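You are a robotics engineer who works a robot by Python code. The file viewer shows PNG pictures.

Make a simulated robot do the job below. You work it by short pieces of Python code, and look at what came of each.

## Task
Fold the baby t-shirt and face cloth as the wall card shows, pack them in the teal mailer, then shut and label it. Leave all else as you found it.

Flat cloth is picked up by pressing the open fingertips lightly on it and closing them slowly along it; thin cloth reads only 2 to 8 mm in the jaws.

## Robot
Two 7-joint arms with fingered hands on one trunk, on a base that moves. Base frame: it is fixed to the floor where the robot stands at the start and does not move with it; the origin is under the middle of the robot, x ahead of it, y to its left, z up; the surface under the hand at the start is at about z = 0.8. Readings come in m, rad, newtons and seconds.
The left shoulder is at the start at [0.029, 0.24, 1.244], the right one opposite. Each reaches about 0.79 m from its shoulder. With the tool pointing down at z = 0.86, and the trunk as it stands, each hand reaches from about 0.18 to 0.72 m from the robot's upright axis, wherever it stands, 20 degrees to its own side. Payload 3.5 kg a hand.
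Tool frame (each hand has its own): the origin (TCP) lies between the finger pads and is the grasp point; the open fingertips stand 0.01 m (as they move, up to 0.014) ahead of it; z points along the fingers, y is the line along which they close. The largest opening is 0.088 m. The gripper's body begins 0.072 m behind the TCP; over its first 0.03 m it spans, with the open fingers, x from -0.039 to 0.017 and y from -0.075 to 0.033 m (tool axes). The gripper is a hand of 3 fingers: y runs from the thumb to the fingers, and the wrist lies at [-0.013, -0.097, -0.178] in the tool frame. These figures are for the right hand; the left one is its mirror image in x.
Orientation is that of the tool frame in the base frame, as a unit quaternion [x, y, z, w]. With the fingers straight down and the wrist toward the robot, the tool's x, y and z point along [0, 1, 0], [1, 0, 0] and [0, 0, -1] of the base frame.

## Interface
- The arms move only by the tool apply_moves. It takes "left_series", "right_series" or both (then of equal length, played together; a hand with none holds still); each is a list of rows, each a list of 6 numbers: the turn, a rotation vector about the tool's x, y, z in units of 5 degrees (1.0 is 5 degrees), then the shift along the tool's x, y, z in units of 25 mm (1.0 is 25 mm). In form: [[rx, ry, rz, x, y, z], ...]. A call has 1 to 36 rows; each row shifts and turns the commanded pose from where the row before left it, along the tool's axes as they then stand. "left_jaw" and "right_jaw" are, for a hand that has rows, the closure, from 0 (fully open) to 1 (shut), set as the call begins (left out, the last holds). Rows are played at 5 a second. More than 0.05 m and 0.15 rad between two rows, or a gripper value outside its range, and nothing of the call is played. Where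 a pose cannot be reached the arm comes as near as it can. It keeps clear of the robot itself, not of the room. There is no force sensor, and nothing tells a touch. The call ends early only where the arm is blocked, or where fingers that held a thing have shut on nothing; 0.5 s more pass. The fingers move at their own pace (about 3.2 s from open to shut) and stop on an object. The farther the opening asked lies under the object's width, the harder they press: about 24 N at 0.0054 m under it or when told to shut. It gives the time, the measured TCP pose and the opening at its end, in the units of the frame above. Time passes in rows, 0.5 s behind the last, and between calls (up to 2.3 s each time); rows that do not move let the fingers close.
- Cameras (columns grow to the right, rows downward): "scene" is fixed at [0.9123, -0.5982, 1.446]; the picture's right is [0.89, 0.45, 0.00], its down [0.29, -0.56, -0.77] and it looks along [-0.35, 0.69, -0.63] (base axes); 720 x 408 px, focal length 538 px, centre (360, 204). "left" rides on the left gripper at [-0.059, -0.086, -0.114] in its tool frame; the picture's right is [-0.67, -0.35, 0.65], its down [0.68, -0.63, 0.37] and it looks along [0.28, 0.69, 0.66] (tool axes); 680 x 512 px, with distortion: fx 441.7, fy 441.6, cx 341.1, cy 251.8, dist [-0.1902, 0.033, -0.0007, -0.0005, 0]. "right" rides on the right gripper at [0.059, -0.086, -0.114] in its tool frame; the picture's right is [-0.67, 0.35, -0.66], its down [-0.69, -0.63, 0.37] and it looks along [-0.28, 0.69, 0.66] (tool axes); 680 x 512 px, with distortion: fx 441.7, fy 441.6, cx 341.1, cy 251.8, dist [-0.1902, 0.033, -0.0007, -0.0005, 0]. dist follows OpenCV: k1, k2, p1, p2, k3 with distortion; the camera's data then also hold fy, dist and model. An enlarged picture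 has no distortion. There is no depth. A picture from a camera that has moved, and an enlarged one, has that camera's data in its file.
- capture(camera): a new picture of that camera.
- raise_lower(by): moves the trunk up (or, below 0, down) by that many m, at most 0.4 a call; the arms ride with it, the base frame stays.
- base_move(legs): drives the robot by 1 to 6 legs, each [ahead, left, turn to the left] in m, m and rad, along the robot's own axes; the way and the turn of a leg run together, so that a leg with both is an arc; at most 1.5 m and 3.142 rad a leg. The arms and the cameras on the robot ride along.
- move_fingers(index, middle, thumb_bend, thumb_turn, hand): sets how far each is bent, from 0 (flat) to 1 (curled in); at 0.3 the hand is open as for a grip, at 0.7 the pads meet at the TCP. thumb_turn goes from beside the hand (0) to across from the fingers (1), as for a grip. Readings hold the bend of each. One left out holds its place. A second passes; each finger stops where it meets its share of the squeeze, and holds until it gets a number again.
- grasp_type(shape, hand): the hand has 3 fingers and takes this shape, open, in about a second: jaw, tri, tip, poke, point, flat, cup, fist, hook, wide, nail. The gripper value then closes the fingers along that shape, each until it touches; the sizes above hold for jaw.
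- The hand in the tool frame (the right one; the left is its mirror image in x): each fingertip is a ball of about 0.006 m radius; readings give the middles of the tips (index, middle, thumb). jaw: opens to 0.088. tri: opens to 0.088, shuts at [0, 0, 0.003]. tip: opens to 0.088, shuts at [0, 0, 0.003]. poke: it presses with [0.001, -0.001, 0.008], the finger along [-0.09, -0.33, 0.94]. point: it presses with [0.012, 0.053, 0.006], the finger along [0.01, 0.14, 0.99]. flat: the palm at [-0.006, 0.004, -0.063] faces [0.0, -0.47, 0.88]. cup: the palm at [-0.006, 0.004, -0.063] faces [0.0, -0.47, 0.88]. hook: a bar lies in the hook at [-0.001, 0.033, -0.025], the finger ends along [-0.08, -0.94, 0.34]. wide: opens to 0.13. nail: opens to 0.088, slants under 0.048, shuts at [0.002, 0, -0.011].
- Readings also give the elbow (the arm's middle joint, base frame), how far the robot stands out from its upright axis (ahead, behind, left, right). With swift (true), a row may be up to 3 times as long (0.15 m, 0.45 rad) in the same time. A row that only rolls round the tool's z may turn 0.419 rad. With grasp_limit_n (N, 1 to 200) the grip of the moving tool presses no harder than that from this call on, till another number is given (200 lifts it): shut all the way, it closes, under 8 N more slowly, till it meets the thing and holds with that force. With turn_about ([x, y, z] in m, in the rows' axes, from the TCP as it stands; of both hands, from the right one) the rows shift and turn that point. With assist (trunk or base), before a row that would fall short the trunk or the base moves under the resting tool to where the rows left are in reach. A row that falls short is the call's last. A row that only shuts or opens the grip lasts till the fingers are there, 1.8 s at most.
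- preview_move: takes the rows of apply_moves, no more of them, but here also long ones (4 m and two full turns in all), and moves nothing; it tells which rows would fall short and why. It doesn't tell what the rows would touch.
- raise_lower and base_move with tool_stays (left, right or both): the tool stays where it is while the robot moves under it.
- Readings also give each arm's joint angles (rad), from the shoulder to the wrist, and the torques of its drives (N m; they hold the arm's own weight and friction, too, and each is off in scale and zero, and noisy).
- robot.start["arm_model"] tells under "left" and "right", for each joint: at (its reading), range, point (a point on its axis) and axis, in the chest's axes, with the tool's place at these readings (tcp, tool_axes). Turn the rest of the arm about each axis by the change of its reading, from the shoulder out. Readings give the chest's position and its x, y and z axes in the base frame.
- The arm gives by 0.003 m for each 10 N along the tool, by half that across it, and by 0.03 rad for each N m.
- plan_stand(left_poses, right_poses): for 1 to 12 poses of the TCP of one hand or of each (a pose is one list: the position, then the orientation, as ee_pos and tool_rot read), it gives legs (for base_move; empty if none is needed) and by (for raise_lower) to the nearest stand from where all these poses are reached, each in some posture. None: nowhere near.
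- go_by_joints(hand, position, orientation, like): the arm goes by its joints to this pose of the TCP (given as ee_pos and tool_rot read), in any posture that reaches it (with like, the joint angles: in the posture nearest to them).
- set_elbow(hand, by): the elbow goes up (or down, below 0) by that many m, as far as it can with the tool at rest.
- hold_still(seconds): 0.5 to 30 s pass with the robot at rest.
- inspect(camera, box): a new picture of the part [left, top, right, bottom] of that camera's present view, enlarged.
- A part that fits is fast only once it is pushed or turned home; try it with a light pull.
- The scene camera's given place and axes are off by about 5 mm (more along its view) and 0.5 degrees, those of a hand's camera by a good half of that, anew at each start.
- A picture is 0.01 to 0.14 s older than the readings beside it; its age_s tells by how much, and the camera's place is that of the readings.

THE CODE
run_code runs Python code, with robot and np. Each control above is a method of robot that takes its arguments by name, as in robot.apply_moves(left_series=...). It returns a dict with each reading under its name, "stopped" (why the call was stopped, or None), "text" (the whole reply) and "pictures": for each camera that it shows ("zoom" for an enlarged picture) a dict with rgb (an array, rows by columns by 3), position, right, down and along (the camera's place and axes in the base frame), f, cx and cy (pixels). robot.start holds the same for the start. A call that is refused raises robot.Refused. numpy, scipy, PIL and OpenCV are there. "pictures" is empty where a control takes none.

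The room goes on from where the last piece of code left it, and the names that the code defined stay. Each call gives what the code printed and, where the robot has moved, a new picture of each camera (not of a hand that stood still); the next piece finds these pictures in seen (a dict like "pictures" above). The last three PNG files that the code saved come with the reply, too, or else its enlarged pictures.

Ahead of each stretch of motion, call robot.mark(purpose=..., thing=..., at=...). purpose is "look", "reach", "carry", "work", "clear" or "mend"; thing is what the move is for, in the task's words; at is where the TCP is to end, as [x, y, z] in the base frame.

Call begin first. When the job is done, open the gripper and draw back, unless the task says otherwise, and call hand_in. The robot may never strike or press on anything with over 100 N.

Request:
begin()

```text
The code runs in /workdir/runs/start0.
time_s: 0.0
left_ee_pos: [0.4047, 0.2921, 0.985]
left_tool_rot: [0.707, 0.707, 0.0, -0.001]
left_gripper_width: 0.0876
left_shape: jaw
left_bend: [0.3, 0.3, 0.3, 0.97]
left_fingertips: [[-0.0048, 0.0492, 0.0019], [0.0091, 0.0505, 0.0035], [0.0002, -0.0495, 0.0008]]
left_joint angles: [0.201, 0.274, 0.171, 2.29, 1.115, -2.269, 0.918]
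left_joint torques: [6.46, 2.77, 1.26, 2.97, -0.04, 0.2, 0.09]
left_elbow: [0.103, 0.323, 0.963]
right_ee_pos: [0.4305, -0.068, 1.0257]
right_tool_rot: [0.708, 0.706, 0.0, 0.0]
right_gripper_width: 0.0876
right_shape: jaw
right_bend: [0.3, 0.3, 0.3, 0.97]
right_fingertips: [[0.0046, 0.0491, 0.0017], [-0.0092, 0.0499, 0.0029], [-0.0002, -0.0499, 0.0016]]
right_joint angles: [0.485, -0.164, -0.311, 2.114, 0.702, -2.531, 1.299]
right_joint torques: [8.25, -3.09, -0.01, 2.86, -0.08, 0.1, 0.08]
right_elbow: [0.17, -0.169, 0.985]
trunk travel left (down, up): [-0.32, 0.135]
robot x, y, heading: [-0.0011, 0.0014, 0.002]
stands out: [0.49, 0.23, 0.38, 0.31]
chest position: [-0.013, 0.0011, 1.2448]
chest axes: [[0.9987, 0.0, -0.0512], [0.0, 1.0, -0.0009], [0.0512, 0.0009, 0.9987]]
at 0 s; pictures: scene, right, left
```

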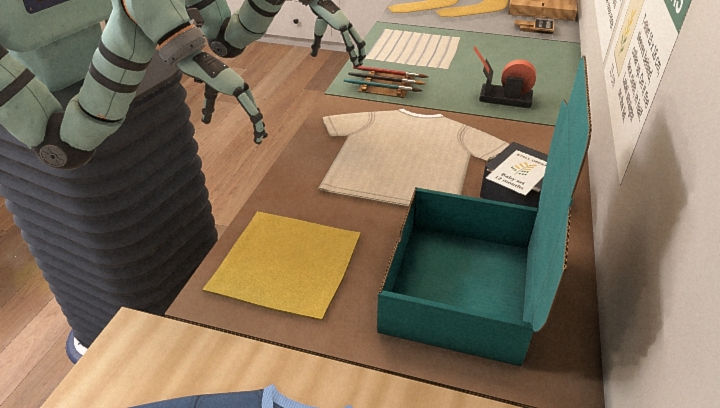

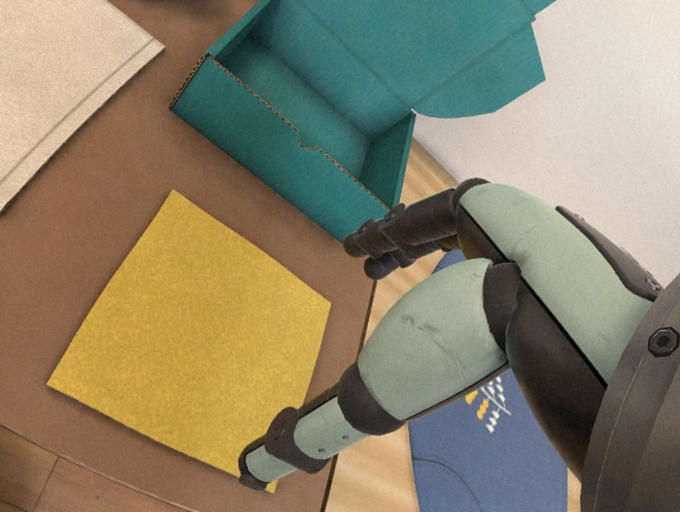

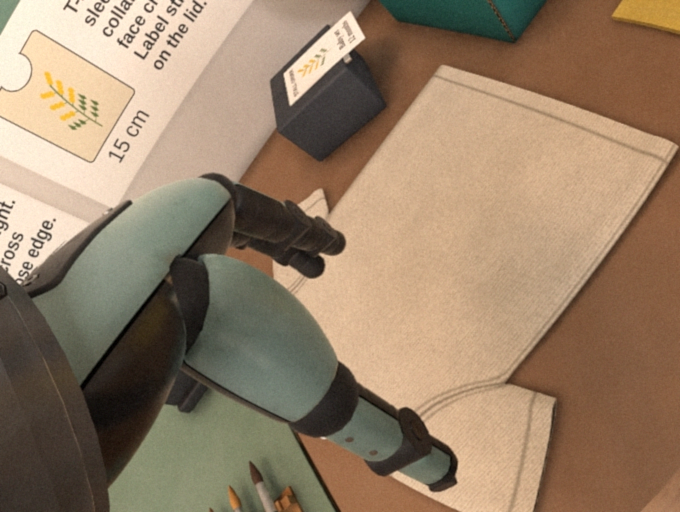

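```python
from PIL import Image
import numpy as np
print(robot.start.keys())
for k,v in robot.start['pictures'].items():
    print(k,{a:b for a,b in v.items() if a!='rgb'})
print(robot.start['arm_model'])
r=robot.inspect(camera='scene',box=[570,0,720,200])
print(r['text'])
Image.fromarray(r['pictures']['zoom']['rgb']).save('z1.png')
r=robot.inspect(camera='left',box=[0,0,260,290])
Image.fromarray(r['pictures']['zoom']['rgb']).save('z2.png')
r=robot.inspect(camera='scene',box=[440,110,600,220])
Image.fromarray(r['pictures']['zoom']['rgb']).save('z3.png')
```

```text
dict_keys(['stopped', 'text', 'time_s', 'left_ee_pos', 'left_tool_rot', 'left_gripper_width', 'left_shape', 'left_bend', 'left_fingertips', 'left_joint angles', 'left_joint torques', 'left_elbow', 'right_ee_pos', 'right_tool_rot', 'right_gripper_width', 'right_shape', 'right_bend', 'right_fingertips', 'right_joint angles', 'right_joint torques', 'right_elbow', 'trunk travel left (down, up)', 'robot x, y, heading', 'stands out', 'chest position', 'chest axes', 'pictures', 'arm_model'])
scene {'position': array([ 0.9123, -0.5982,  1.446 ]), 'right': array([0.8921, 0.4518, 0.    ]), 'down': array([ 0.2859, -0.5646, -0.7743]), 'along': array([-0.3498,  0.6907, -0.6329]), 'f': 537.9, 'cx': 360.0, 'cy': 204.0, 'age_s': 0.033}
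right {'position': array([ 0.3459, -0.0086,  1.1406]), 'right': array([ 0.3484, -0.6698,  0.6557]), 'down': array([-0.6291, -0.6857, -0.3662]), 'along': array([ 0.6949, -0.2849, -0.6603]), 'f': 441.7, 'cx': 341.1, 'cy': 251.8, 'fy': 441.6, 'dist': array([-0.1902,  0.033 , -0.0007, -0.0005,  0.    ]), 'model': 'radial', 'age_s': 0.024}
left {'position': array([0.3196, 0.2325, 1.0997]), 'right': array([-0.3483, -0.6699, -0.6556]), 'down': array([-0.6317,  0.6845, -0.3638]), 'along': array([ 0.6926,  0.2874, -0.6617]), 'f': 441.7, 'cx': 341.1, 'cy': 251.8, 'fy': 441.6, 'dist': array([-0.1902,  0.033 , -0.0007, -0.0005,  0.    ]), 'model': 'radial', 'age_s': 0.045}
{'left': {'at': [0.20124, 0.27437, 0.17052, 2.29022, 1.11509, -2.26945, 0.91822], 'range': [[-1.15192, 2.96706], [-0.40143, 2.56563], [-2.56563, 2.56563], [0.03491, 2.51327], [-2.86234, 2.86234], [-2.86234, 2.86234], [-3.00197, 3.00197]], 'point': [[0.0379, 0.1719, 0.0013], [0.0419, 0.2392, 0.0017], [0.0601, 0.2632, -0.0835], [0.1304, 0.3223, -0.2754], [0.2075, 0.3213, -0.2183], [0.3229, 0.3026, -0.063], [0.3582, 0.3027, -0.1052]], 'axis': [[0.0005, -0.9551, -0.2963], [0.9795, -0.0592, 0.1925], [-0.2013, -0.2658, 0.9428], [0.1617, -0.9583, -0.2356], [-0.594, 0.0962, -0.7987], [-0.8483, -0.5263, -0.0588], [-0.6413, -0.0024, 0.7673]], 'slides': [False, False, False, False, False, False, False], 'tcp': [0.4287, 0.2904, -0.2358], 'tool_axes': [[-0.0007, 1.0, 0.0026], [0.9987, 0.0006, 0.0504], [0.0504, 0.0026, -0.9987]]}, 'right': {'at': [0.48538, -0.16458, -0.31049, 2.11324, 0.70197, -2.52985, 1.29905], 'range': [[-1.15192, 2.96706], [-0.40143, 2.56563], [-2.56563, 2.56563], [0.03491, 2.51327], [-2.86234, 2.86234], [-2.86234, 2.86234], [-3.00197, 3.00197]], 'point': [[0.0379, -0.1741, 0.001], [0.0472, -0.2408, 0.0031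], [0.085, -0.2232, -0.077], [0.1957, -0.1697, -0.2507], [0.2588, -0.1342, -0.1877], [0.3462, -0.0826, -0.022], [0.3816, -0.0826, -0.0641]], 'axis': [[-0.0004, -0.9556, 0.2947], [-0.8838, -0.1375, -0.4473], [0.4186, 0.1951, -0.887], [0.4692, -0.8827, 0.0273], [0.4498, 0.2655, 0.8527], [0.9602, -0.234, 0.1529], [0.643, 0.0005, -0.7659]], 'slides': [False, False, False, False, False, False, False], 'tcp': [0.4523, -0.0698, -0.1944], 'tool_axes': [[0.0013, 1.0, 0.0018], [0.9986, -0.0014, 0.0526], [0.0526, 0.0017, -0.9986]]}}
2.04 times; it has an f, cx and cy of its own
at 0 s; pictures: z1.png, z2.png, z3.png
```

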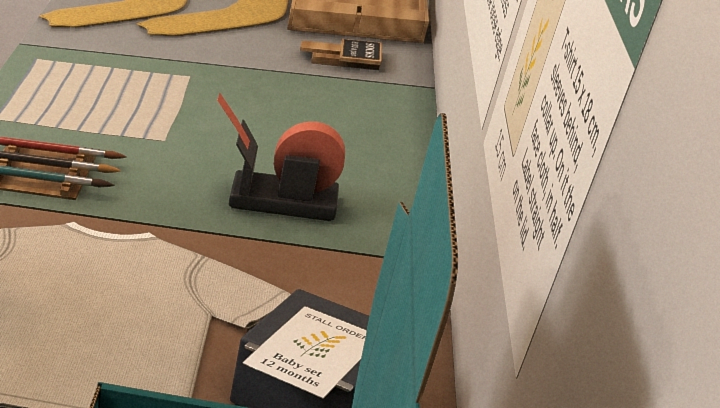

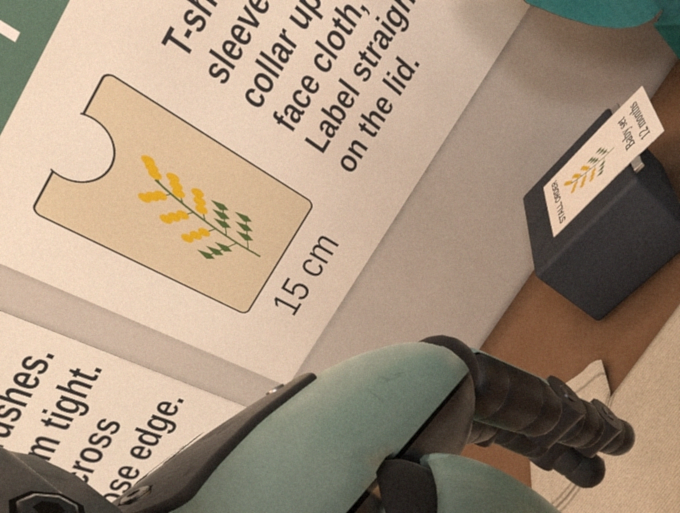

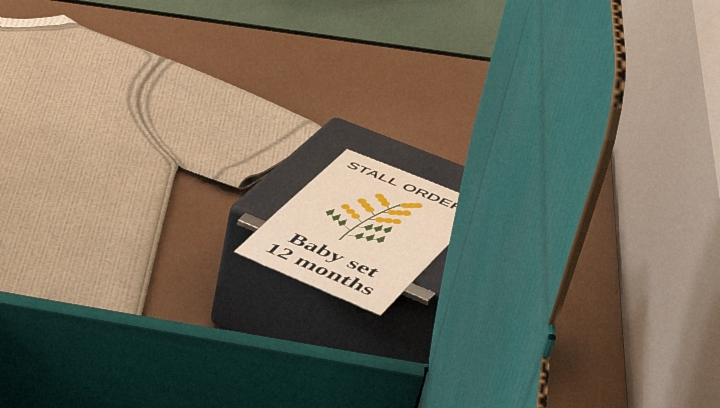

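```python
import cv2
def proj(cam,P):
    P=np.asarray(P,float); d=P-np.array(cam['position'])
    x=d@np.array(cam['right']); y=d@np.array(cam['down']); z=d@np.array(cam['along'])
    x=x/z;y=y/z
    if 'dist' in cam and cam['dist'] is not None:
        k1,k2,p1,p2,k3=cam['dist']; r2=x*x+y*y
        rad=1+k1*r2+k2*r2*r2+k3*r2**3
        x,y=x*rad+2*p1*x*y+p2*(r2+2*x*x), y*rad+p1*(r2+2*y*y)+2*p2*x*y
    return np.stack([cam['cx']+cam['f']*x,cam['cy']+cam.get('fy',cam['f'])*y],-1)
def ray(cam,uv):
    u,v=uv
    x=(u-cam['cx'])/cam['f']; y=(v-cam['cy'])/cam.get('fy',cam['f'])
    if 'dist' in cam and cam['dist'] is not None:
        K=np.array([[cam['f'],0,cam['cx']],[0,cam.get('fy',cam['f']),cam['cy']],[0,0,1]])
        p=cv2.undistortPointsIter(np.array([[[u,v]]],float),K,np.array(cam['dist']),None,None,(3,100,1e-10))[0,0]
        x,y=p
    d=x*np.array(cam['right'])+y*np.array(cam['down'])+np.array(cam['along'])
    return np.array(cam['position']),d/np.linalg.norm(d)
def onz(cam,uv,z):
    o,d=ray(cam,uv); return o+d*(z-o[2])/d[2]
def tri(*obs):
    A=np.zeros((3,3));b=np.zeros(3);R=[]
    for cam,uv in obs:
        o,d=ray(cam,uv);M=np.eye(3)-np.outer(d,d);A+=M;b+=M@o;R.append((o,d,M))
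    p=np.linalg.solve(A,b)
    return p,[round(float(np.linalg.norm(M@(p-o))),4) for o,d,M in R]
def rect(cam,O,U,V,w,h,res):
    uu,vv=np.meshgrid(np.arange(int(w/res))*res,np.arange(int(h/res))*res)
    P=np.array(O)+uu[...,None]*np.array(U)+vv[...,None]*np.array(V)
    uv=proj(cam,P).astype(np.float32)
    z=(P-np.array(cam['position']))@np.array(cam['along'])
    uv[z<0.02]=-10
    return cv2.remap(cam['rgb'],uv[...,0],uv[...,1],cv2.INTER_CUBIC)
S0=robot.start['pictures']['scene'];L0=robot.start['pictures']['left'];R0=robot.start['pictures']['right']
# shirt hem corner near box, and cloth corners
print(tri((S0,(318,188)),(L0,(677,147))))
print(tri((S0,(257,211)),(R0,(48,383))))
print(tri((S0,(360,232)),(R0,(174,189))))
print(tri((S0,(323,319)),(R0,(331,302))))
print(tri((S0,(203,290)),(R0,(275,492))))
z=robot.inspect(camera='scene',box=[590,0,720,190])['pictures']['zoom']
print({a:b for a,b in z.items() if a!='rgb'})
print(onz(S0,(598,300),0.8),onz(S0,(585,80),0.8))
im=rect(z,[0.86,0.55,1.35],[0,-1,0],[0,0,-1],0.8,0.5,0.001)
Image.fromarray(im).save('z1.png')
im=rect(L0,[0.86,0.75,1.35],[0,-1,0],[0,0,-1],0.8,0.5,0.001)
Image.fromarray(im).save('z2.png')
```

```text
(array([0.46335929, 0.10614837, 0.8066797 ]), [0.0004, 0.0004])
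(array([ 0.40371605, -0.01184677,  0.81380485]), [0.0006, 0.0006])
(array([0.59606773, 0.02250128, 0.81159531]), [0.0021, 0.0021])
(array([ 0.63202406, -0.16891289,  0.80833248]), [0.0013, 0.0013])
(array([ 0.43791726, -0.20401247,  0.80969266]), [0.0003, 0.0003])
{'position': array([ 0.9123, -0.5982,  1.446 ]), 'right': array([0.8921, 0.4518, 0.    ]), 'down': array([ 0.2859, -0.5646, -0.7743]), 'along': array([-0.3498,  0.6907, -0.6329]), 'f': 1155.1, 'cx': -53.1, 'cy': 438.1, 'age_s': 0.033}
[0.9926802 0.0635067 0.8      ] [0.85181204 0.83743254 0.8       ]
at 0 s; pictures: z1.png, z2.png
```

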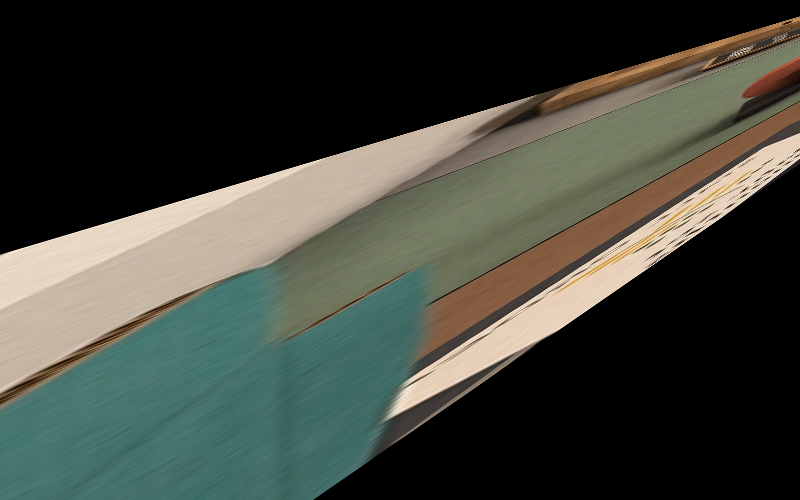

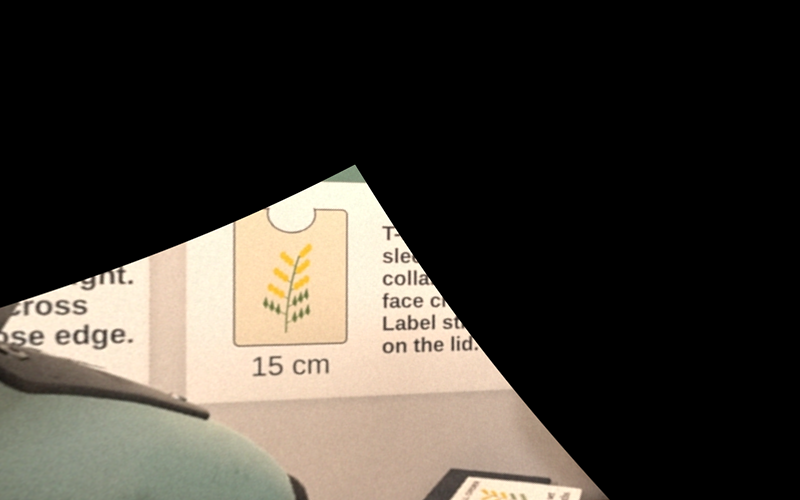

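```python
p0=np.array([0.985,0.0635,0]);u=np.array([-0.179,0.984,0])
z=robot.inspect(camera='scene',box=[600,0,700,190])['pictures']['zoom']
O=p0+u*0.55+np.array([0,0,1.3])
im=rect(z,O,-u,[0,0,-1],0.7,0.45,0.0007)
Image.fromarray(im).save('z1.png')
def top(cam,x0=0.2,x1=1.0,y0=-0.35,y1=0.65,z=0.808,res=0.001):
    # picture: up = +x, left = +y
    return rect(cam,[x1,y1,z],[0,-1,0],[-1,0,0],y1-y0,x1-x0,res)
def grid(im,x0,x1,y0,y1,res,step=0.05):
    im=im.copy()
    for x in np.arange(np.ceil(x0/step)*step,x1+1e-6,step):
        v=int(round((x1-x)/res)); cv2.line(im,(0,v),(8,v),(255,0,0),1); cv2.putText(im,'%.2f'%x,(10,v+4),0,0.35,(255,0,0),1)
        for y in np.arange(np.ceil(y0/step)*step,y1+1e-6,step):
            uu=int(round((y1-y)/res)); cv2.drawMarker(im,(uu,v),(0,0,255),0,5,1)
    for y in np.arange(np.ceil(y0/step)*step,y1+1e-6,step):
        uu=int(round((y1-y)/res)); cv2.putText(im,'%.2f'%y,(uu-14,12),0,0.35,(255,0,0),1)
    return im
def topg(cam,x0=0.2,x1=1.0,y0=-0.35,y1=0.65,z=0.808,res=0.001):
    return grid(top(cam,x0,x1,y0,y1,z,res),x0,x1,y0,y1,res)
Image.fromarray(topg(S0)).save('z2.png')
Image.fromarray(topg(L0)).save('z3.png')
```

```text
at 0 s; pictures: z1.png, z2.png, z3.png
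```

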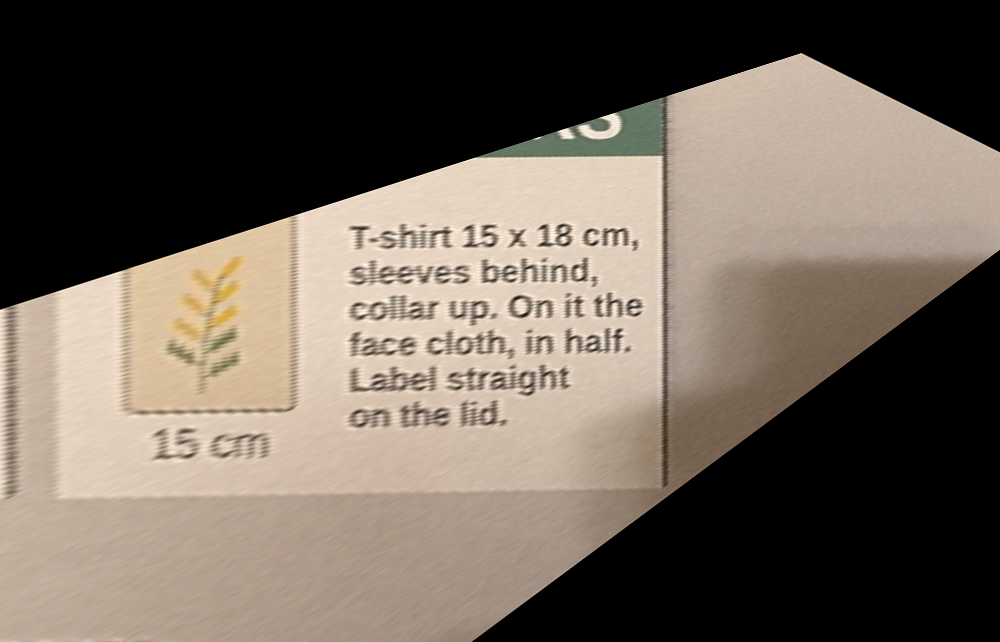

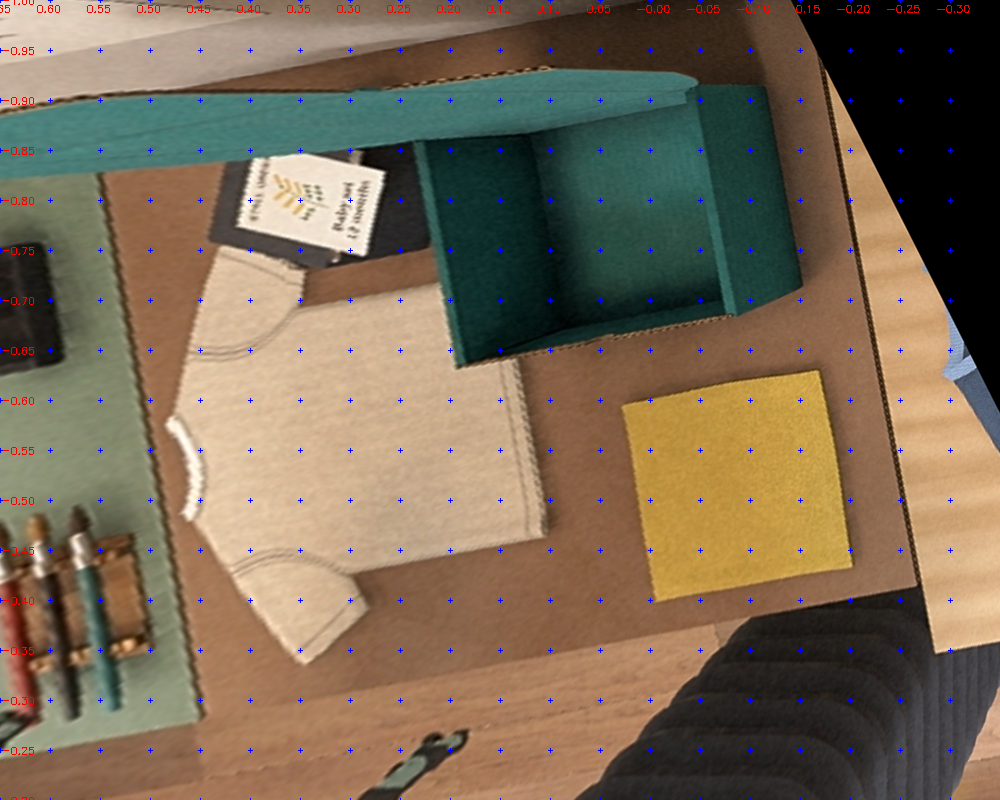

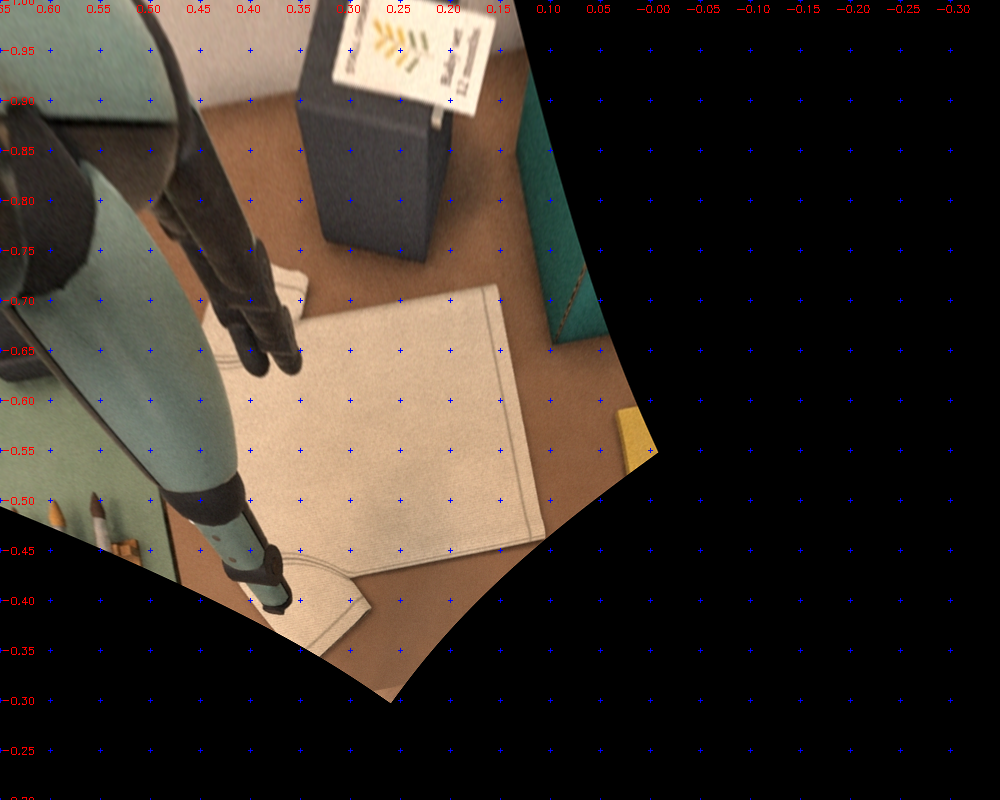

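```python
def zoom(camera,box,name=None):
    z=robot.inspect(camera=camera,box=box)['pictures']['zoom']
    if name: Image.fromarray(z['rgb']).save(name)
    return z
Zs1=zoom('scene',[360,170,620,380],'z1.png')
Zs2=zoom('scene',[480,40,640,230],'z2.png')
Zr1=zoom('right',[150,0,570,280],'z3.png')
```

```text
at 0 s; pictures: z1.png, z2.png, z3.png
```

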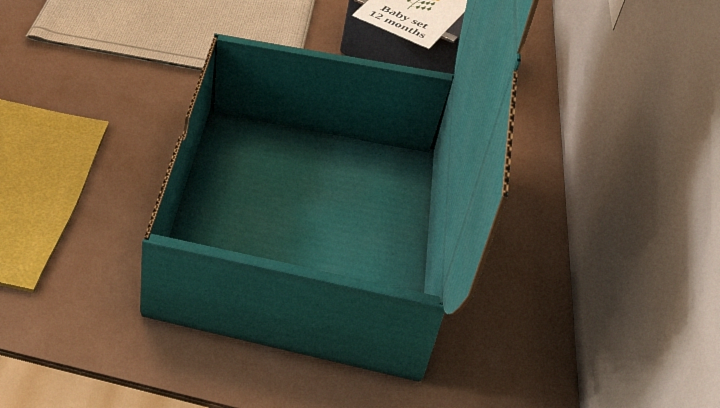

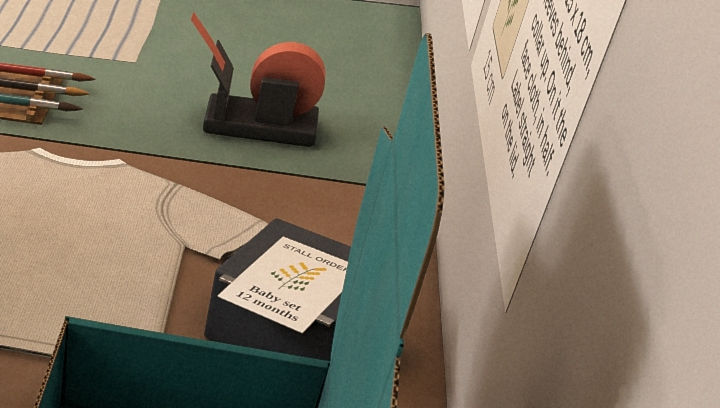

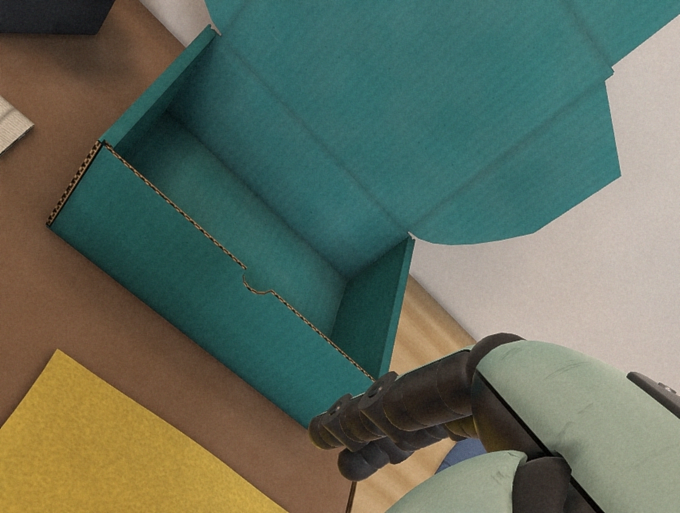

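```python
np.set_printoptions(precision=4,suppress=True)
for n,a,b in [('front-left top',(217,35),(101,141)),('front-right top',(143,239),(381,381)),('back-left top',(455,74),(213,26)),('back-right top',(441,301),(413,236)),('inner back left floor',(433,150),(172,108))]:
    print(n,tri((Zs1,a),(Zr1,b)))
for n,a in [('fr bottom',(141,316)),('br bottom',(424,381))]:
    print(n,[onz(Zs1,a,z) for z in (0.8,0.805)])
print('fl bottom',onz(Zr1,(48,225),0.803), onz(L0,(514,41),0.803), tri((Zr1,(48,225)),(L0,(514,41))))
Zs3=zoom('scene',[500,200,620,350],'z1.png')
Zr2=zoom('right',[380,0,580,150],'z2.png')
Zr3=zoom('right',[150,0,350,150],'z3.png')
```

```text
front-left top (array([0.6696, 0.0882, 0.8874]), [0.0034, 0.0034])
front-right top (array([ 0.7132, -0.1479,  0.888 ]), [0.001, 0.001])
back-left top (array([0.8674, 0.1238, 0.8901]), [0.0038, 0.0038])
back-right top (array([ 0.9112, -0.1114,  0.889 ]), [0.0016, 0.0016])
inner back left floor (array([0.8669, 0.1129, 0.813 ]), [0.0034, 0.0034])
fr bottom [array([ 0.7127, -0.1479,  0.8   ]), array([ 0.7143, -0.1514,  0.805 ])]
br bottom [array([ 0.9172, -0.1079,  0.8   ]), array([ 0.9172, -0.1117,  0.805 ])]
fl bottom [0.6692 0.0854 0.803 ] [0.6635 0.0938 0.803 ] (array([0.6788, 0.0882, 0.7913]), [0.0012, 0.0012])
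at 0 s; pictures: z1.png, z2.png, z3.png
```

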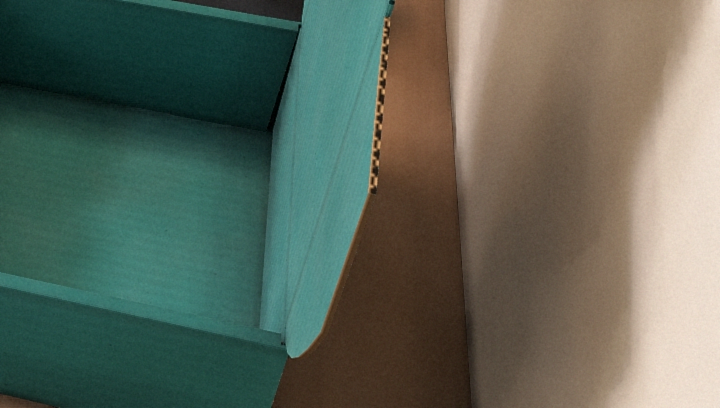

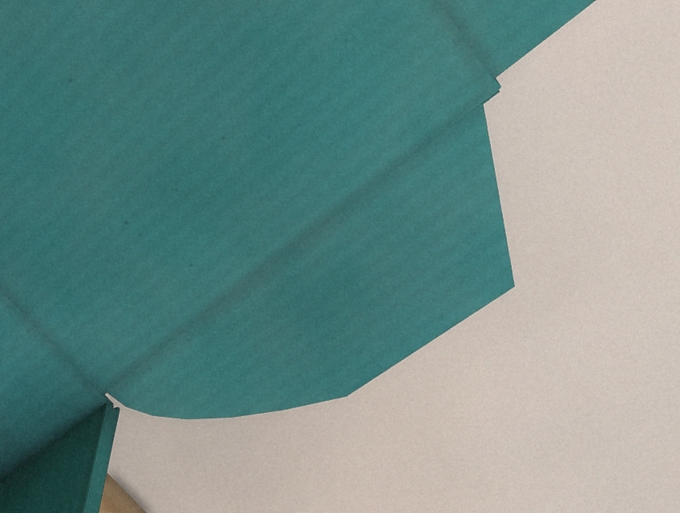

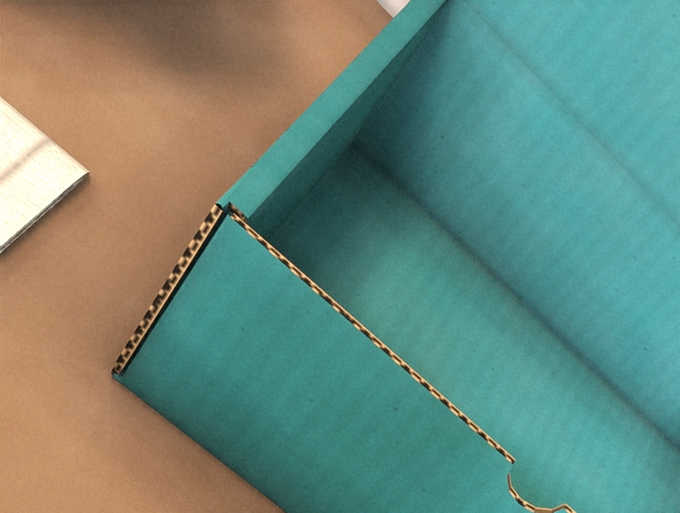

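```python
th=np.radians(10.4)
A=np.array([np.cos(th),np.sin(th),0]);B=np.array([-np.sin(th),np.cos(th),0]);Z=np.array([0,0,1.])
def ab(p): p=np.asarray(p); return np.array([p@A,p@B,p[2]])
def W(a,b,z): return a*A+b*B+z*Z
for n,a,b in [('flap corner',(373,192),(514,287)),('flap root top',(388,17),(484,103)),('flap bend',(322,340),(347,397)),('hinge',(285,343),(108,396))]:
    p,e=tri((Zs3,a),(Zr2,b)); print(n,ab(p),e)
for p in [[0.6696, 0.0882, 0.8874],[ 0.7132, -0.1479,  0.888 ],[0.8674, 0.1238, 0.8901],[ 0.9112, -0.1114,  0.889 ]]: print(ab(p))
Zs4=zoom('scene',[470,125,570,215],'z1.png')
Zl1=zoom('left',[250,0,410,170],'z2.png')
Zs5=zoom('scene',[170,20,390,170],'z3.png')
```

```text
flap corner [ 0.8778 -0.3396  1.0526] [0.0037, 0.0037]
flap root top [ 0.8779 -0.2675  1.0791] [0.0032, 0.0032]
flap bend [ 0.8779 -0.3415  0.9719] [0.0017, 0.0017]
hinge [ 0.8784 -0.2715  0.886 ] [0.0001, 0.0001]
[ 0.6745 -0.0341  0.8874]
[ 0.6748 -0.2742  0.888 ]
[ 0.8755 -0.0348  0.8901]
[ 0.8761 -0.2741  0.889 ]
at 0 s; pictures: z1.png, z2.png, z3.png
```

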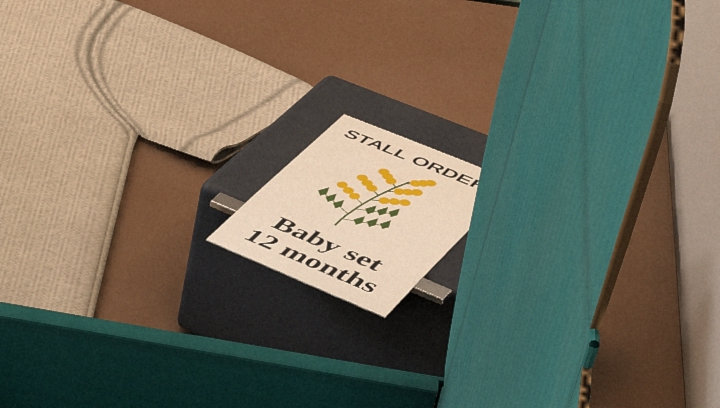

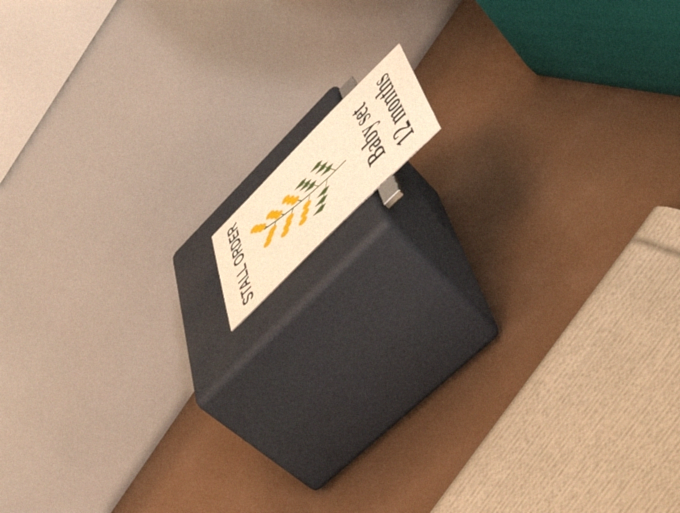

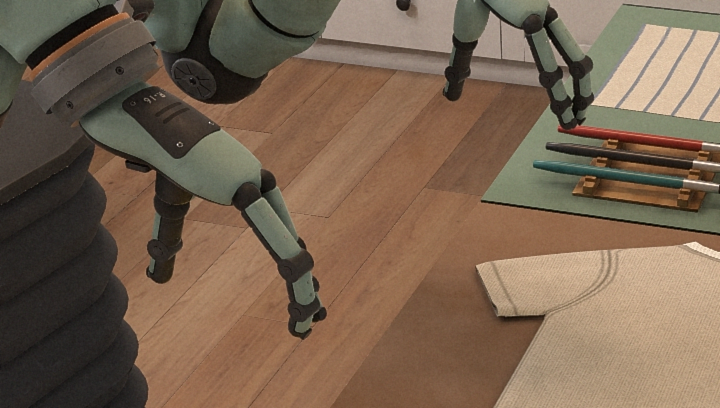

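```python
from scipy.spatial.transform import Rotation as Rot
for n,a,b in [('TL',(344,114),(231,331)),('BL',(206,239),(441,127)),('BR',(387,317),(399,43)),('bar end',(211,203),(390,207)),('disp bottom',(180,328),(498,334))]:
    p,e=tri((Zs4,a),(Zl1,b)); print(n,p,ab(p),e)
st=robot.start
im=Zs5['rgb'].copy()
for h in ('left','right'):
    R=Rot.from_quat(st[h+'_tool_rot']).as_matrix()
    for t in st[h+'_fingertips']:
        P=np.array(st[h+'_ee_pos'])+R@np.array(t)
        uv=proj(Zs5,P); print(h,P,uv)
        cv2.circle(im,tuple(np.round(uv).astype(int)),1,(255,0,0),-1)
Image.fromarray(im).resize((1440,816),Image.LANCZOS).save('z1.png')
for h,c in (('left',L0),('right',R0)):
    im=c['rgb'].copy()
    R=Rot.from_quat(st[h+'_tool_rot']).as_matrix()
    for t in st[h+'_fingertips']:
        P=np.array(st[h+'_ee_pos'])+R@np.array(t)
        uv=proj(c,P); print(h,P,uv)
        cv2.circle(im,tuple(np.round(uv).astype(int)),2,(255,0,0),-1)
    Image.fromarray(im).save('z_%s.png'%h)
```

```text
TL [0.7894 0.3009 0.8741] [0.8308 0.1535 0.8741] [0.0032, 0.0032]
BL [0.7627 0.19   0.8734] [0.7844 0.0492 0.8734] [0.0031, 0.0031]
BR [0.838  0.1732 0.8729] [0.8555 0.0191 0.8729] [0.0031, 0.0031]
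bar end [0.757  0.2219 0.8701] [0.7846 0.0816 0.8701] [0.0014, 0.0014]
disp bottom [0.7519 0.2274 0.7991] [0.7806 0.0879 0.7991] [0.0023, 0.0023]
left [0.4539 0.2873 0.983 ] [565.4129 126.0924]
left [0.4552 0.3012 0.9814] [575.651  121.1174]
left [0.3552 0.2923 0.9843] [451.9397  96.2392]
right [ 0.4796 -0.0635  1.024 ] [309.3213 316.9545]
right [ 0.4804 -0.0773  1.0228] [295.7656 331.6202]
right [ 0.3806 -0.0681  1.0241] [158.2117 277.8612]
left [0.4539 0.2873 0.983 ] [324.4908 240.2241]
left [0.4552 0.3012 0.9814] [304.9586 261.8991]
left [0.3552 0.2923 0.9843] [423.0027 465.0538]
right [ 0.4796 -0.0635  1.024 ] [357.5873 242.8825]
right [ 0.4804 -0.0773  1.0228] [377.2731 264.9146]
right [ 0.3806 -0.0681  1.0241] [254.6491 469.0824]
at 0 s; pictures: z1.png, z_left.png, z_right.png
```

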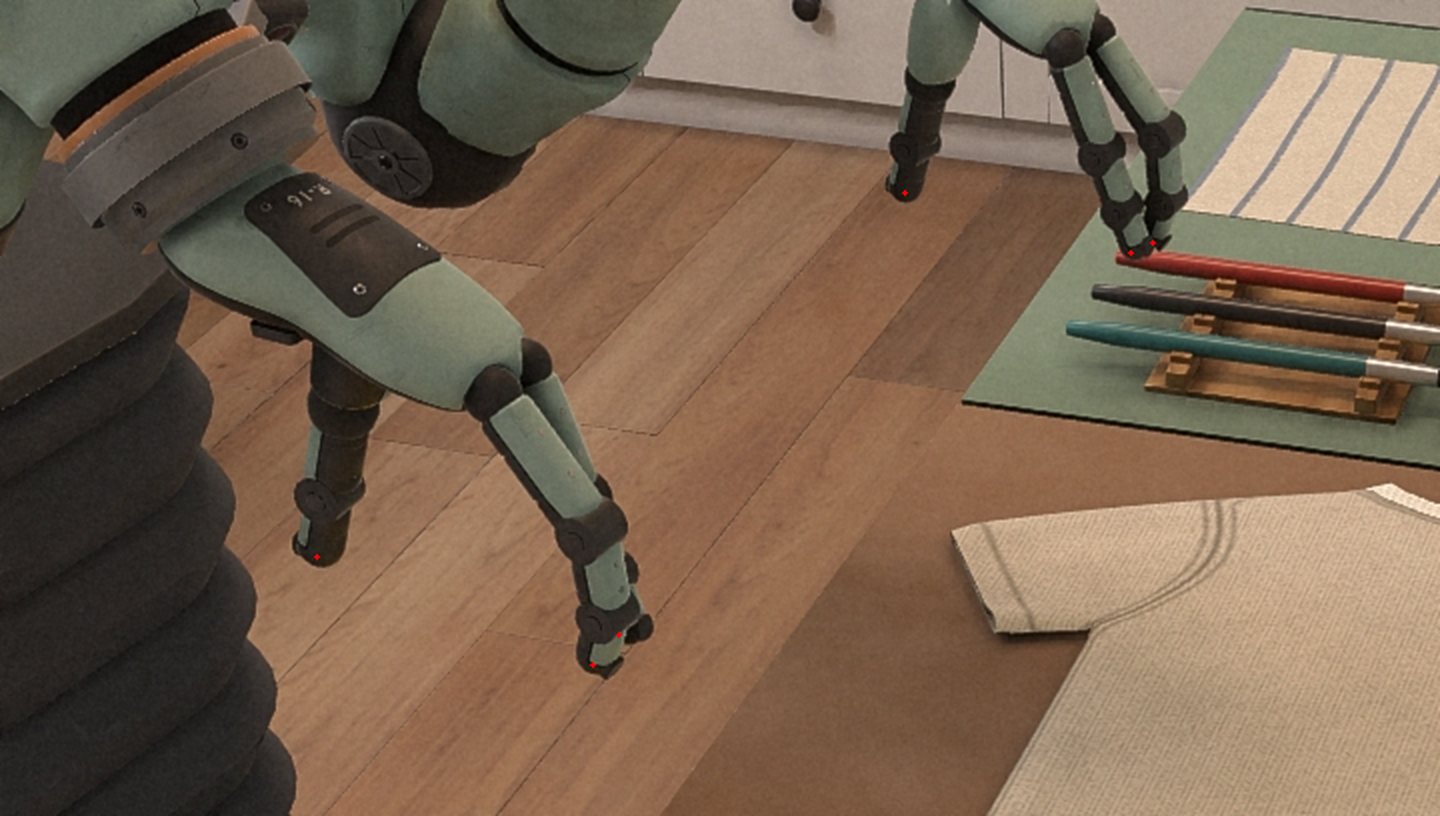

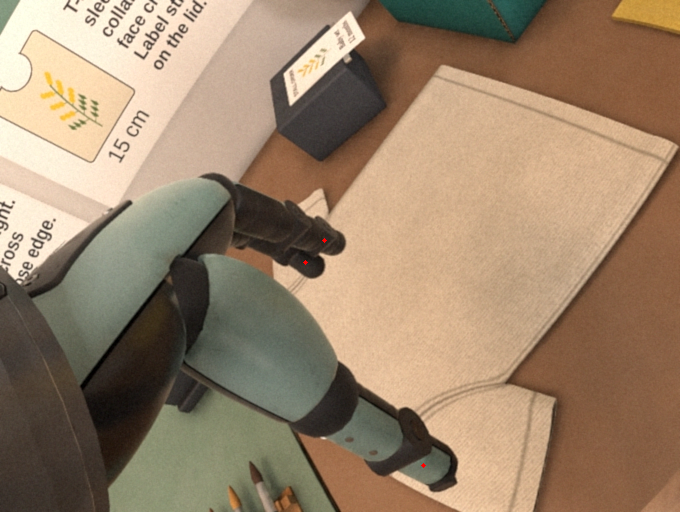

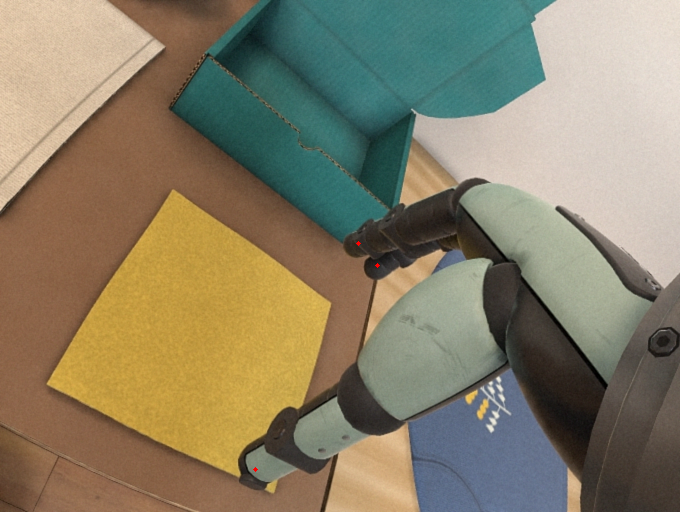

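```python
import os
def feat(camera,uv,half=20,win=12,refine=True):
    base={'scene':(720,408),'left':(680,512),'right':(680,512)}[camera]
    hw=half*base[0]/base[1]
    l=int(np.clip(uv[0]-hw,0,base[0]-2*hw));t=int(np.clip(uv[1]-half,0,base[1]-2*half))
    z=zoom(camera,[l,t,int(l+2*hw),t+2*half])
    return z
cur={'scene':S0,'left':L0,'right':R0}
F={'hem_near':{'scene':(318,188),'left':(677,147),'right':(1,213)},
   'hem_far':{'left':(443,65),'right':(165,47)},
   'cl_nl':{'scene':(257,211),'right':(48,383)},
   'cl_fl':{'scene':(360,232),'right':(174,189),'left':(612,17)},
   'cl_fr':{'scene':(323,319),'right':(331,302)},
   'cl_nr':{'scene':(203,290),'right':(275,492)},
   'lab_tl':{'scene':(517,151),'left':(291,106)},
   'lab_bl':{'scene':(486,178),'left':(360,30)},
   'lab_br':{'scene':(526,195),'left':(350,12)},
   'cuff_n':{'scene':(331,136),'left':(556,398)},
   'pit_n':{'scene':(348,136),'left':(506,381)},
   'brush1':{'scene':(425,90),'left':(252,461)},
   'brush2':{'scene':(427,83),'left':(230,486)},
   'box_flb':{'left':(514,41),'right':(169,107)},
   'flapc':{'scene':(569,268),'right':(546,79)},
   'box_flt':{'scene':(415,187),'right':(205,54)},
   }
tiles=[];OBS={}
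for n,d in F.items():
    for c,uv in d.items():
        z=feat(c,uv,half=30)
        o,dd=ray(cur[c],uv); p=proj(z,o+dd)
        OBS[(n,c)]=(z,p)
        im=cv2.copyMakeBorder(z['rgb'],100,100,100,100,0)
        x,y=int(round(p[0]))+100,int(round(p[1]))+100
        t=cv2.resize(im[y-40:y+40,x-40:x+40],(160,160),interpolation=cv2.INTER_CUBIC)
        cv2.drawMarker(t,(80,80),(255,0,0),0,10,1)
        for k in range(0,160,20): cv2.line(t,(k,155),(k,160),(255,255,255),1); cv2.line(t,(155,k),(160,k),(255,255,255),1)
        cv2.putText(t,n+' '+c[0],(2,12),0,0.42,(255,255,255),1)
        tiles.append(t)
def sheet(tiles,n=7):
    tiles=list(tiles)
    while len(tiles)%n: tiles.append(np.zeros_like(tiles[0]))
    return np.vstack([np.hstack(tiles[i:i+n]) for i in range(0,len(tiles),n)])
Image.fromarray(sheet(tiles)).save('z1.png')
print({k:round(v[0]['f']) for k,v in OBS.items()})
```

```text
{('hem_near', 'scene'): 3658, ('hem_near', 'left'): 2567, ('hem_near', 'right'): 2704, ('hem_far', 'left'): 3163, ('hem_far', 'right'): 2849, ('cl_nl', 'scene'): 3658, ('cl_nl', 'right'): 2546, ('cl_fl', 'scene'): 3658, ('cl_fl', 'right'): 3405, ('cl_fl', 'left'): 2371, ('cl_fr', 'scene'): 3658, ('cl_fr', 'right'): 3732, ('cl_nr', 'scene'): 3658, ('cl_nr', 'right'): 3006, ('lab_tl', 'scene'): 3658, ('lab_tl', 'left'): 3459, ('lab_bl', 'scene'): 3658, ('lab_bl', 'left'): 3177, ('lab_br', 'scene'): 3658, ('lab_br', 'left'): 3191, ('cuff_n', 'scene'): 3658, ('cuff_n', 'left'): 2986, ('pit_n', 'scene'): 3658, ('pit_n', 'left'): 3252, ('brush1', 'scene'): 3658, ('brush1', 'left'): 3065, ('brush2', 'scene'): 3658, ('brush2', 'left'): 2882, ('box_flb', 'left'): 2816, ('box_flb', 'right'): 3181, ('flapc', 'scene'): 3658, ('flapc', 'right'): 2925, ('box_flt', 'scene'): 3658, ('box_flt', 'right'):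 3014}
at 0 s; pictures: z1.png
```

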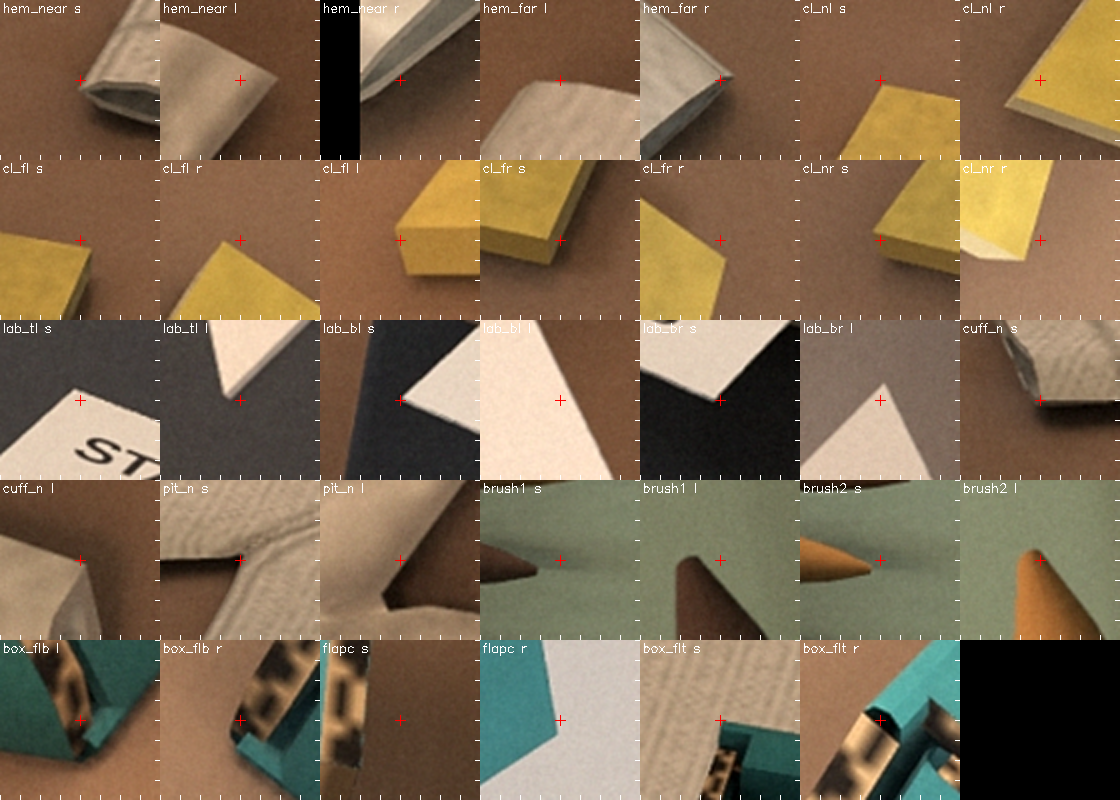

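```python
from scipy.optimize import least_squares
off={('hem_near','scene'):(2,9),('hem_near','left'):(37,-2),('hem_far','left'):(-22,1),('hem_far','right'):(13,-5),
('cl_nl','scene'):(2,5),('cl_nl','right'):(-28,15),('cl_fl','scene'):(11,9),('cl_fl','right'):(-18,1),('cl_fl','left'):(-5,-12),
('cl_fr','scene'):(-7,-2),('cl_fr','right'):(6,19),('cl_nr','scene'):(-6,-9),('cl_nr','right'):(-15,20),
('lab_tl','scene'):(-6,-11),('lab_tl','left'):(-16,-2),('lab_br','scene'):(-4,1),('lab_br','left'):(4,-17),
('cuff_n','scene'):(0,2),('cuff_n','left'):(4,2),('pit_n','scene'):(4,-5),('pit_n','left'):(-18,36),
('brush1','scene'):(-23,11),('brush1','left'):(-30,0),('brush2','scene'):(-9,11),('brush2','left'):(-7,-7)}
def camR(c): return np.array([c['right'],c['down'],c['along']],float).T
def mkobs(n,camname,z,uv,parent):
    o,d=ray(z,uv); return dict(n=n,c=camname,o=o,d=d,R=camR(parent))
BA=[]
for (n,c),o in off.items():
    z,p=OBS[(n,c)]
    BA.append(mkobs(n,c,z,np.round(p)+np.array(o)/2,cur[c]))
BA+= [mkobs('lab_bl','scene',Zs4,(206,239),S0),mkobs('lab_bl','left',Zl1,(441,127),L0),
      mkobs('flapc','scene',Zs3,(371,192),S0),mkobs('flapc','right',Zr2,(514,287),R0),
      mkobs('flapr','scene',Zs3,(385,17),S0),mkobs('flapr','right',Zr2,(484,103),R0)]
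KN={}
for h in ('left','right'):
    R=Rot.from_quat(st[h+'_tool_rot']).as_matrix()
    for i,t in enumerate(st[h+'_fingertips']): KN[h+str(i)]=np.array(st[h+'_ee_pos'])+R@np.array(t)
BA+=[mkobs('right0','scene',Zs5,(319,313),S0),mkobs('right2','scene',Zs5,(161,275),S0),mkobs('left2','scene',Zs5,(453,93),S0),
     mkobs('right0','right',R0,(355,245),R0),mkobs('right1','right',R0,(376,267),R0),mkobs('left0','left',L0,(333,242),L0),mkobs('left1','left',L0,(312,265),L0)]
CAL={c:np.zeros(6) for c in cur}
def runBA(BA,flat=(),verbose=True):
    names=sorted({o['n'] for o in BA if o['n'] not in KN})
    P0=[]
    for n in names:
        Am=np.zeros((3,3));b=np.zeros(3)
        for o in BA:
            if o['n']==n: M=np.eye(3)-np.outer(o['d'],o['d']);Am+=M;b+=M@o['o']
        P0.append(np.linalg.solve(Am,b))
    cs=['scene','left','right']
    def res(x):
        cal={c:x[6*i:6*i+6] for i,c in enumerate(cs)}
        P=dict(zip(names,x[18:].reshape(-1,3)));P.update(KN)
        r=[]
        for o in BA:
            k=cal[o['c']]; oo=o['o']+o['R']@k[:3]; d=Rot.from_rotvec(o['R']@k[3:]).apply(o['d'])
            v=P[o['n']]-oo; e=v-(v@d)*d
            s=0.0025 if o['n'] in KN else 0.0003+0.0006*np.linalg.norm(v)
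            r+=list(e/s)
        for c in cs:
            s=1 if c=='scene' else 0.55
            r+=list(cal[c][:3]/(np.array([0.004,0.004,0.007])*s))+list(cal[c][3:]/(0.007*s))
        for grp in flat:
            zs=np.array([P[n][2] for n in grp]); r+=list((zs-zs.mean())/0.0007)
        return np.array(r)
    s=least_squares(res,np.r_[np.zeros(18),np.ravel(P0)],loss='soft_l1')
    for i,c in enumerate(cs): CAL[c]=s.x[6*i:6*i+6]
    P=dict(zip(names,s.x[18:].reshape(-1,3)))
    if verbose:
        print('cost',s.cost,CAL)
        for n in names: print(n,ab(P[n]))
    return P
PT=runBA(BA,flat=[('cl_nl','cl_fl','cl_fr','cl_nr'),('hem_near','hem_far'),('lab_tl','lab_bl','lab_br')])
def fix(cam,name,parent=None):
    k=CAL[name];R=camR(parent if parent is not None else cam);c=dict(cam)
    c['position']=np.array(cam['position'])+R@k[:3]
    Q=Rot.from_rotvec(R@k[3:])
    for a in('right','down','along'): c[a]=Q.apply(np.array(cam[a],float))
    return c
def tv(cam,a0=0.3,a1=0.95,b0=-0.35,b1=0.45,z=0.808,res=0.0008,step=0.05):
    return grid(rect(cam,W(a1,b1,z),-B,-A,b1-b0,a1-a0,res),a0,a1,b0,b1,res,step)
for i,c in enumerate(cur): Image.fromarray(tv(fix(cur[c],c))).save('z%d.png'%(i+1))
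print(np.abs(camR(Zl1)-camR(L0)).max(),np.abs(camR(Zs5)-camR(S0)).max())
```

```text
cost 5.853094003727417 {'scene': array([-0.0019,  0.0015, -0.0017, -0.0013,  0.0003, -0.0009]), 'left': array([-0.0024, -0.0008, -0.0042,  0.0047, -0.0006, -0.0008]), 'right': array([-0.0002, -0.0006, -0.0068,  0.0008, -0.0022, -0.0017])}
brush1 [0.5959 0.4492 0.8173]
brush2 [0.5958 0.4894 0.817 ]
cl_fl [ 0.591  -0.0823  0.8056]
cl_fr [ 0.5901 -0.2816  0.8059]
cl_nl [ 0.3912 -0.0811  0.8057]
cl_nr [ 0.3904 -0.2804  0.8059]
cuff_n [0.4379 0.2033 0.8054]
flapc [ 0.8781 -0.3393  1.0531]
flapr [ 0.8775 -0.2662  1.0795]
hem_far [0.7419 0.0168 0.8051]
hem_near [0.4752 0.0156 0.8052]
lab_bl [0.7852 0.0453 0.876 ]
lab_br [0.8557 0.015  0.876 ]
lab_tl [0.8315 0.1505 0.8763]
pit_n [0.4725 0.2205 0.8025]
0.0 0.0
at 0 s; pictures: z1.png, z2.png, z3.png
```

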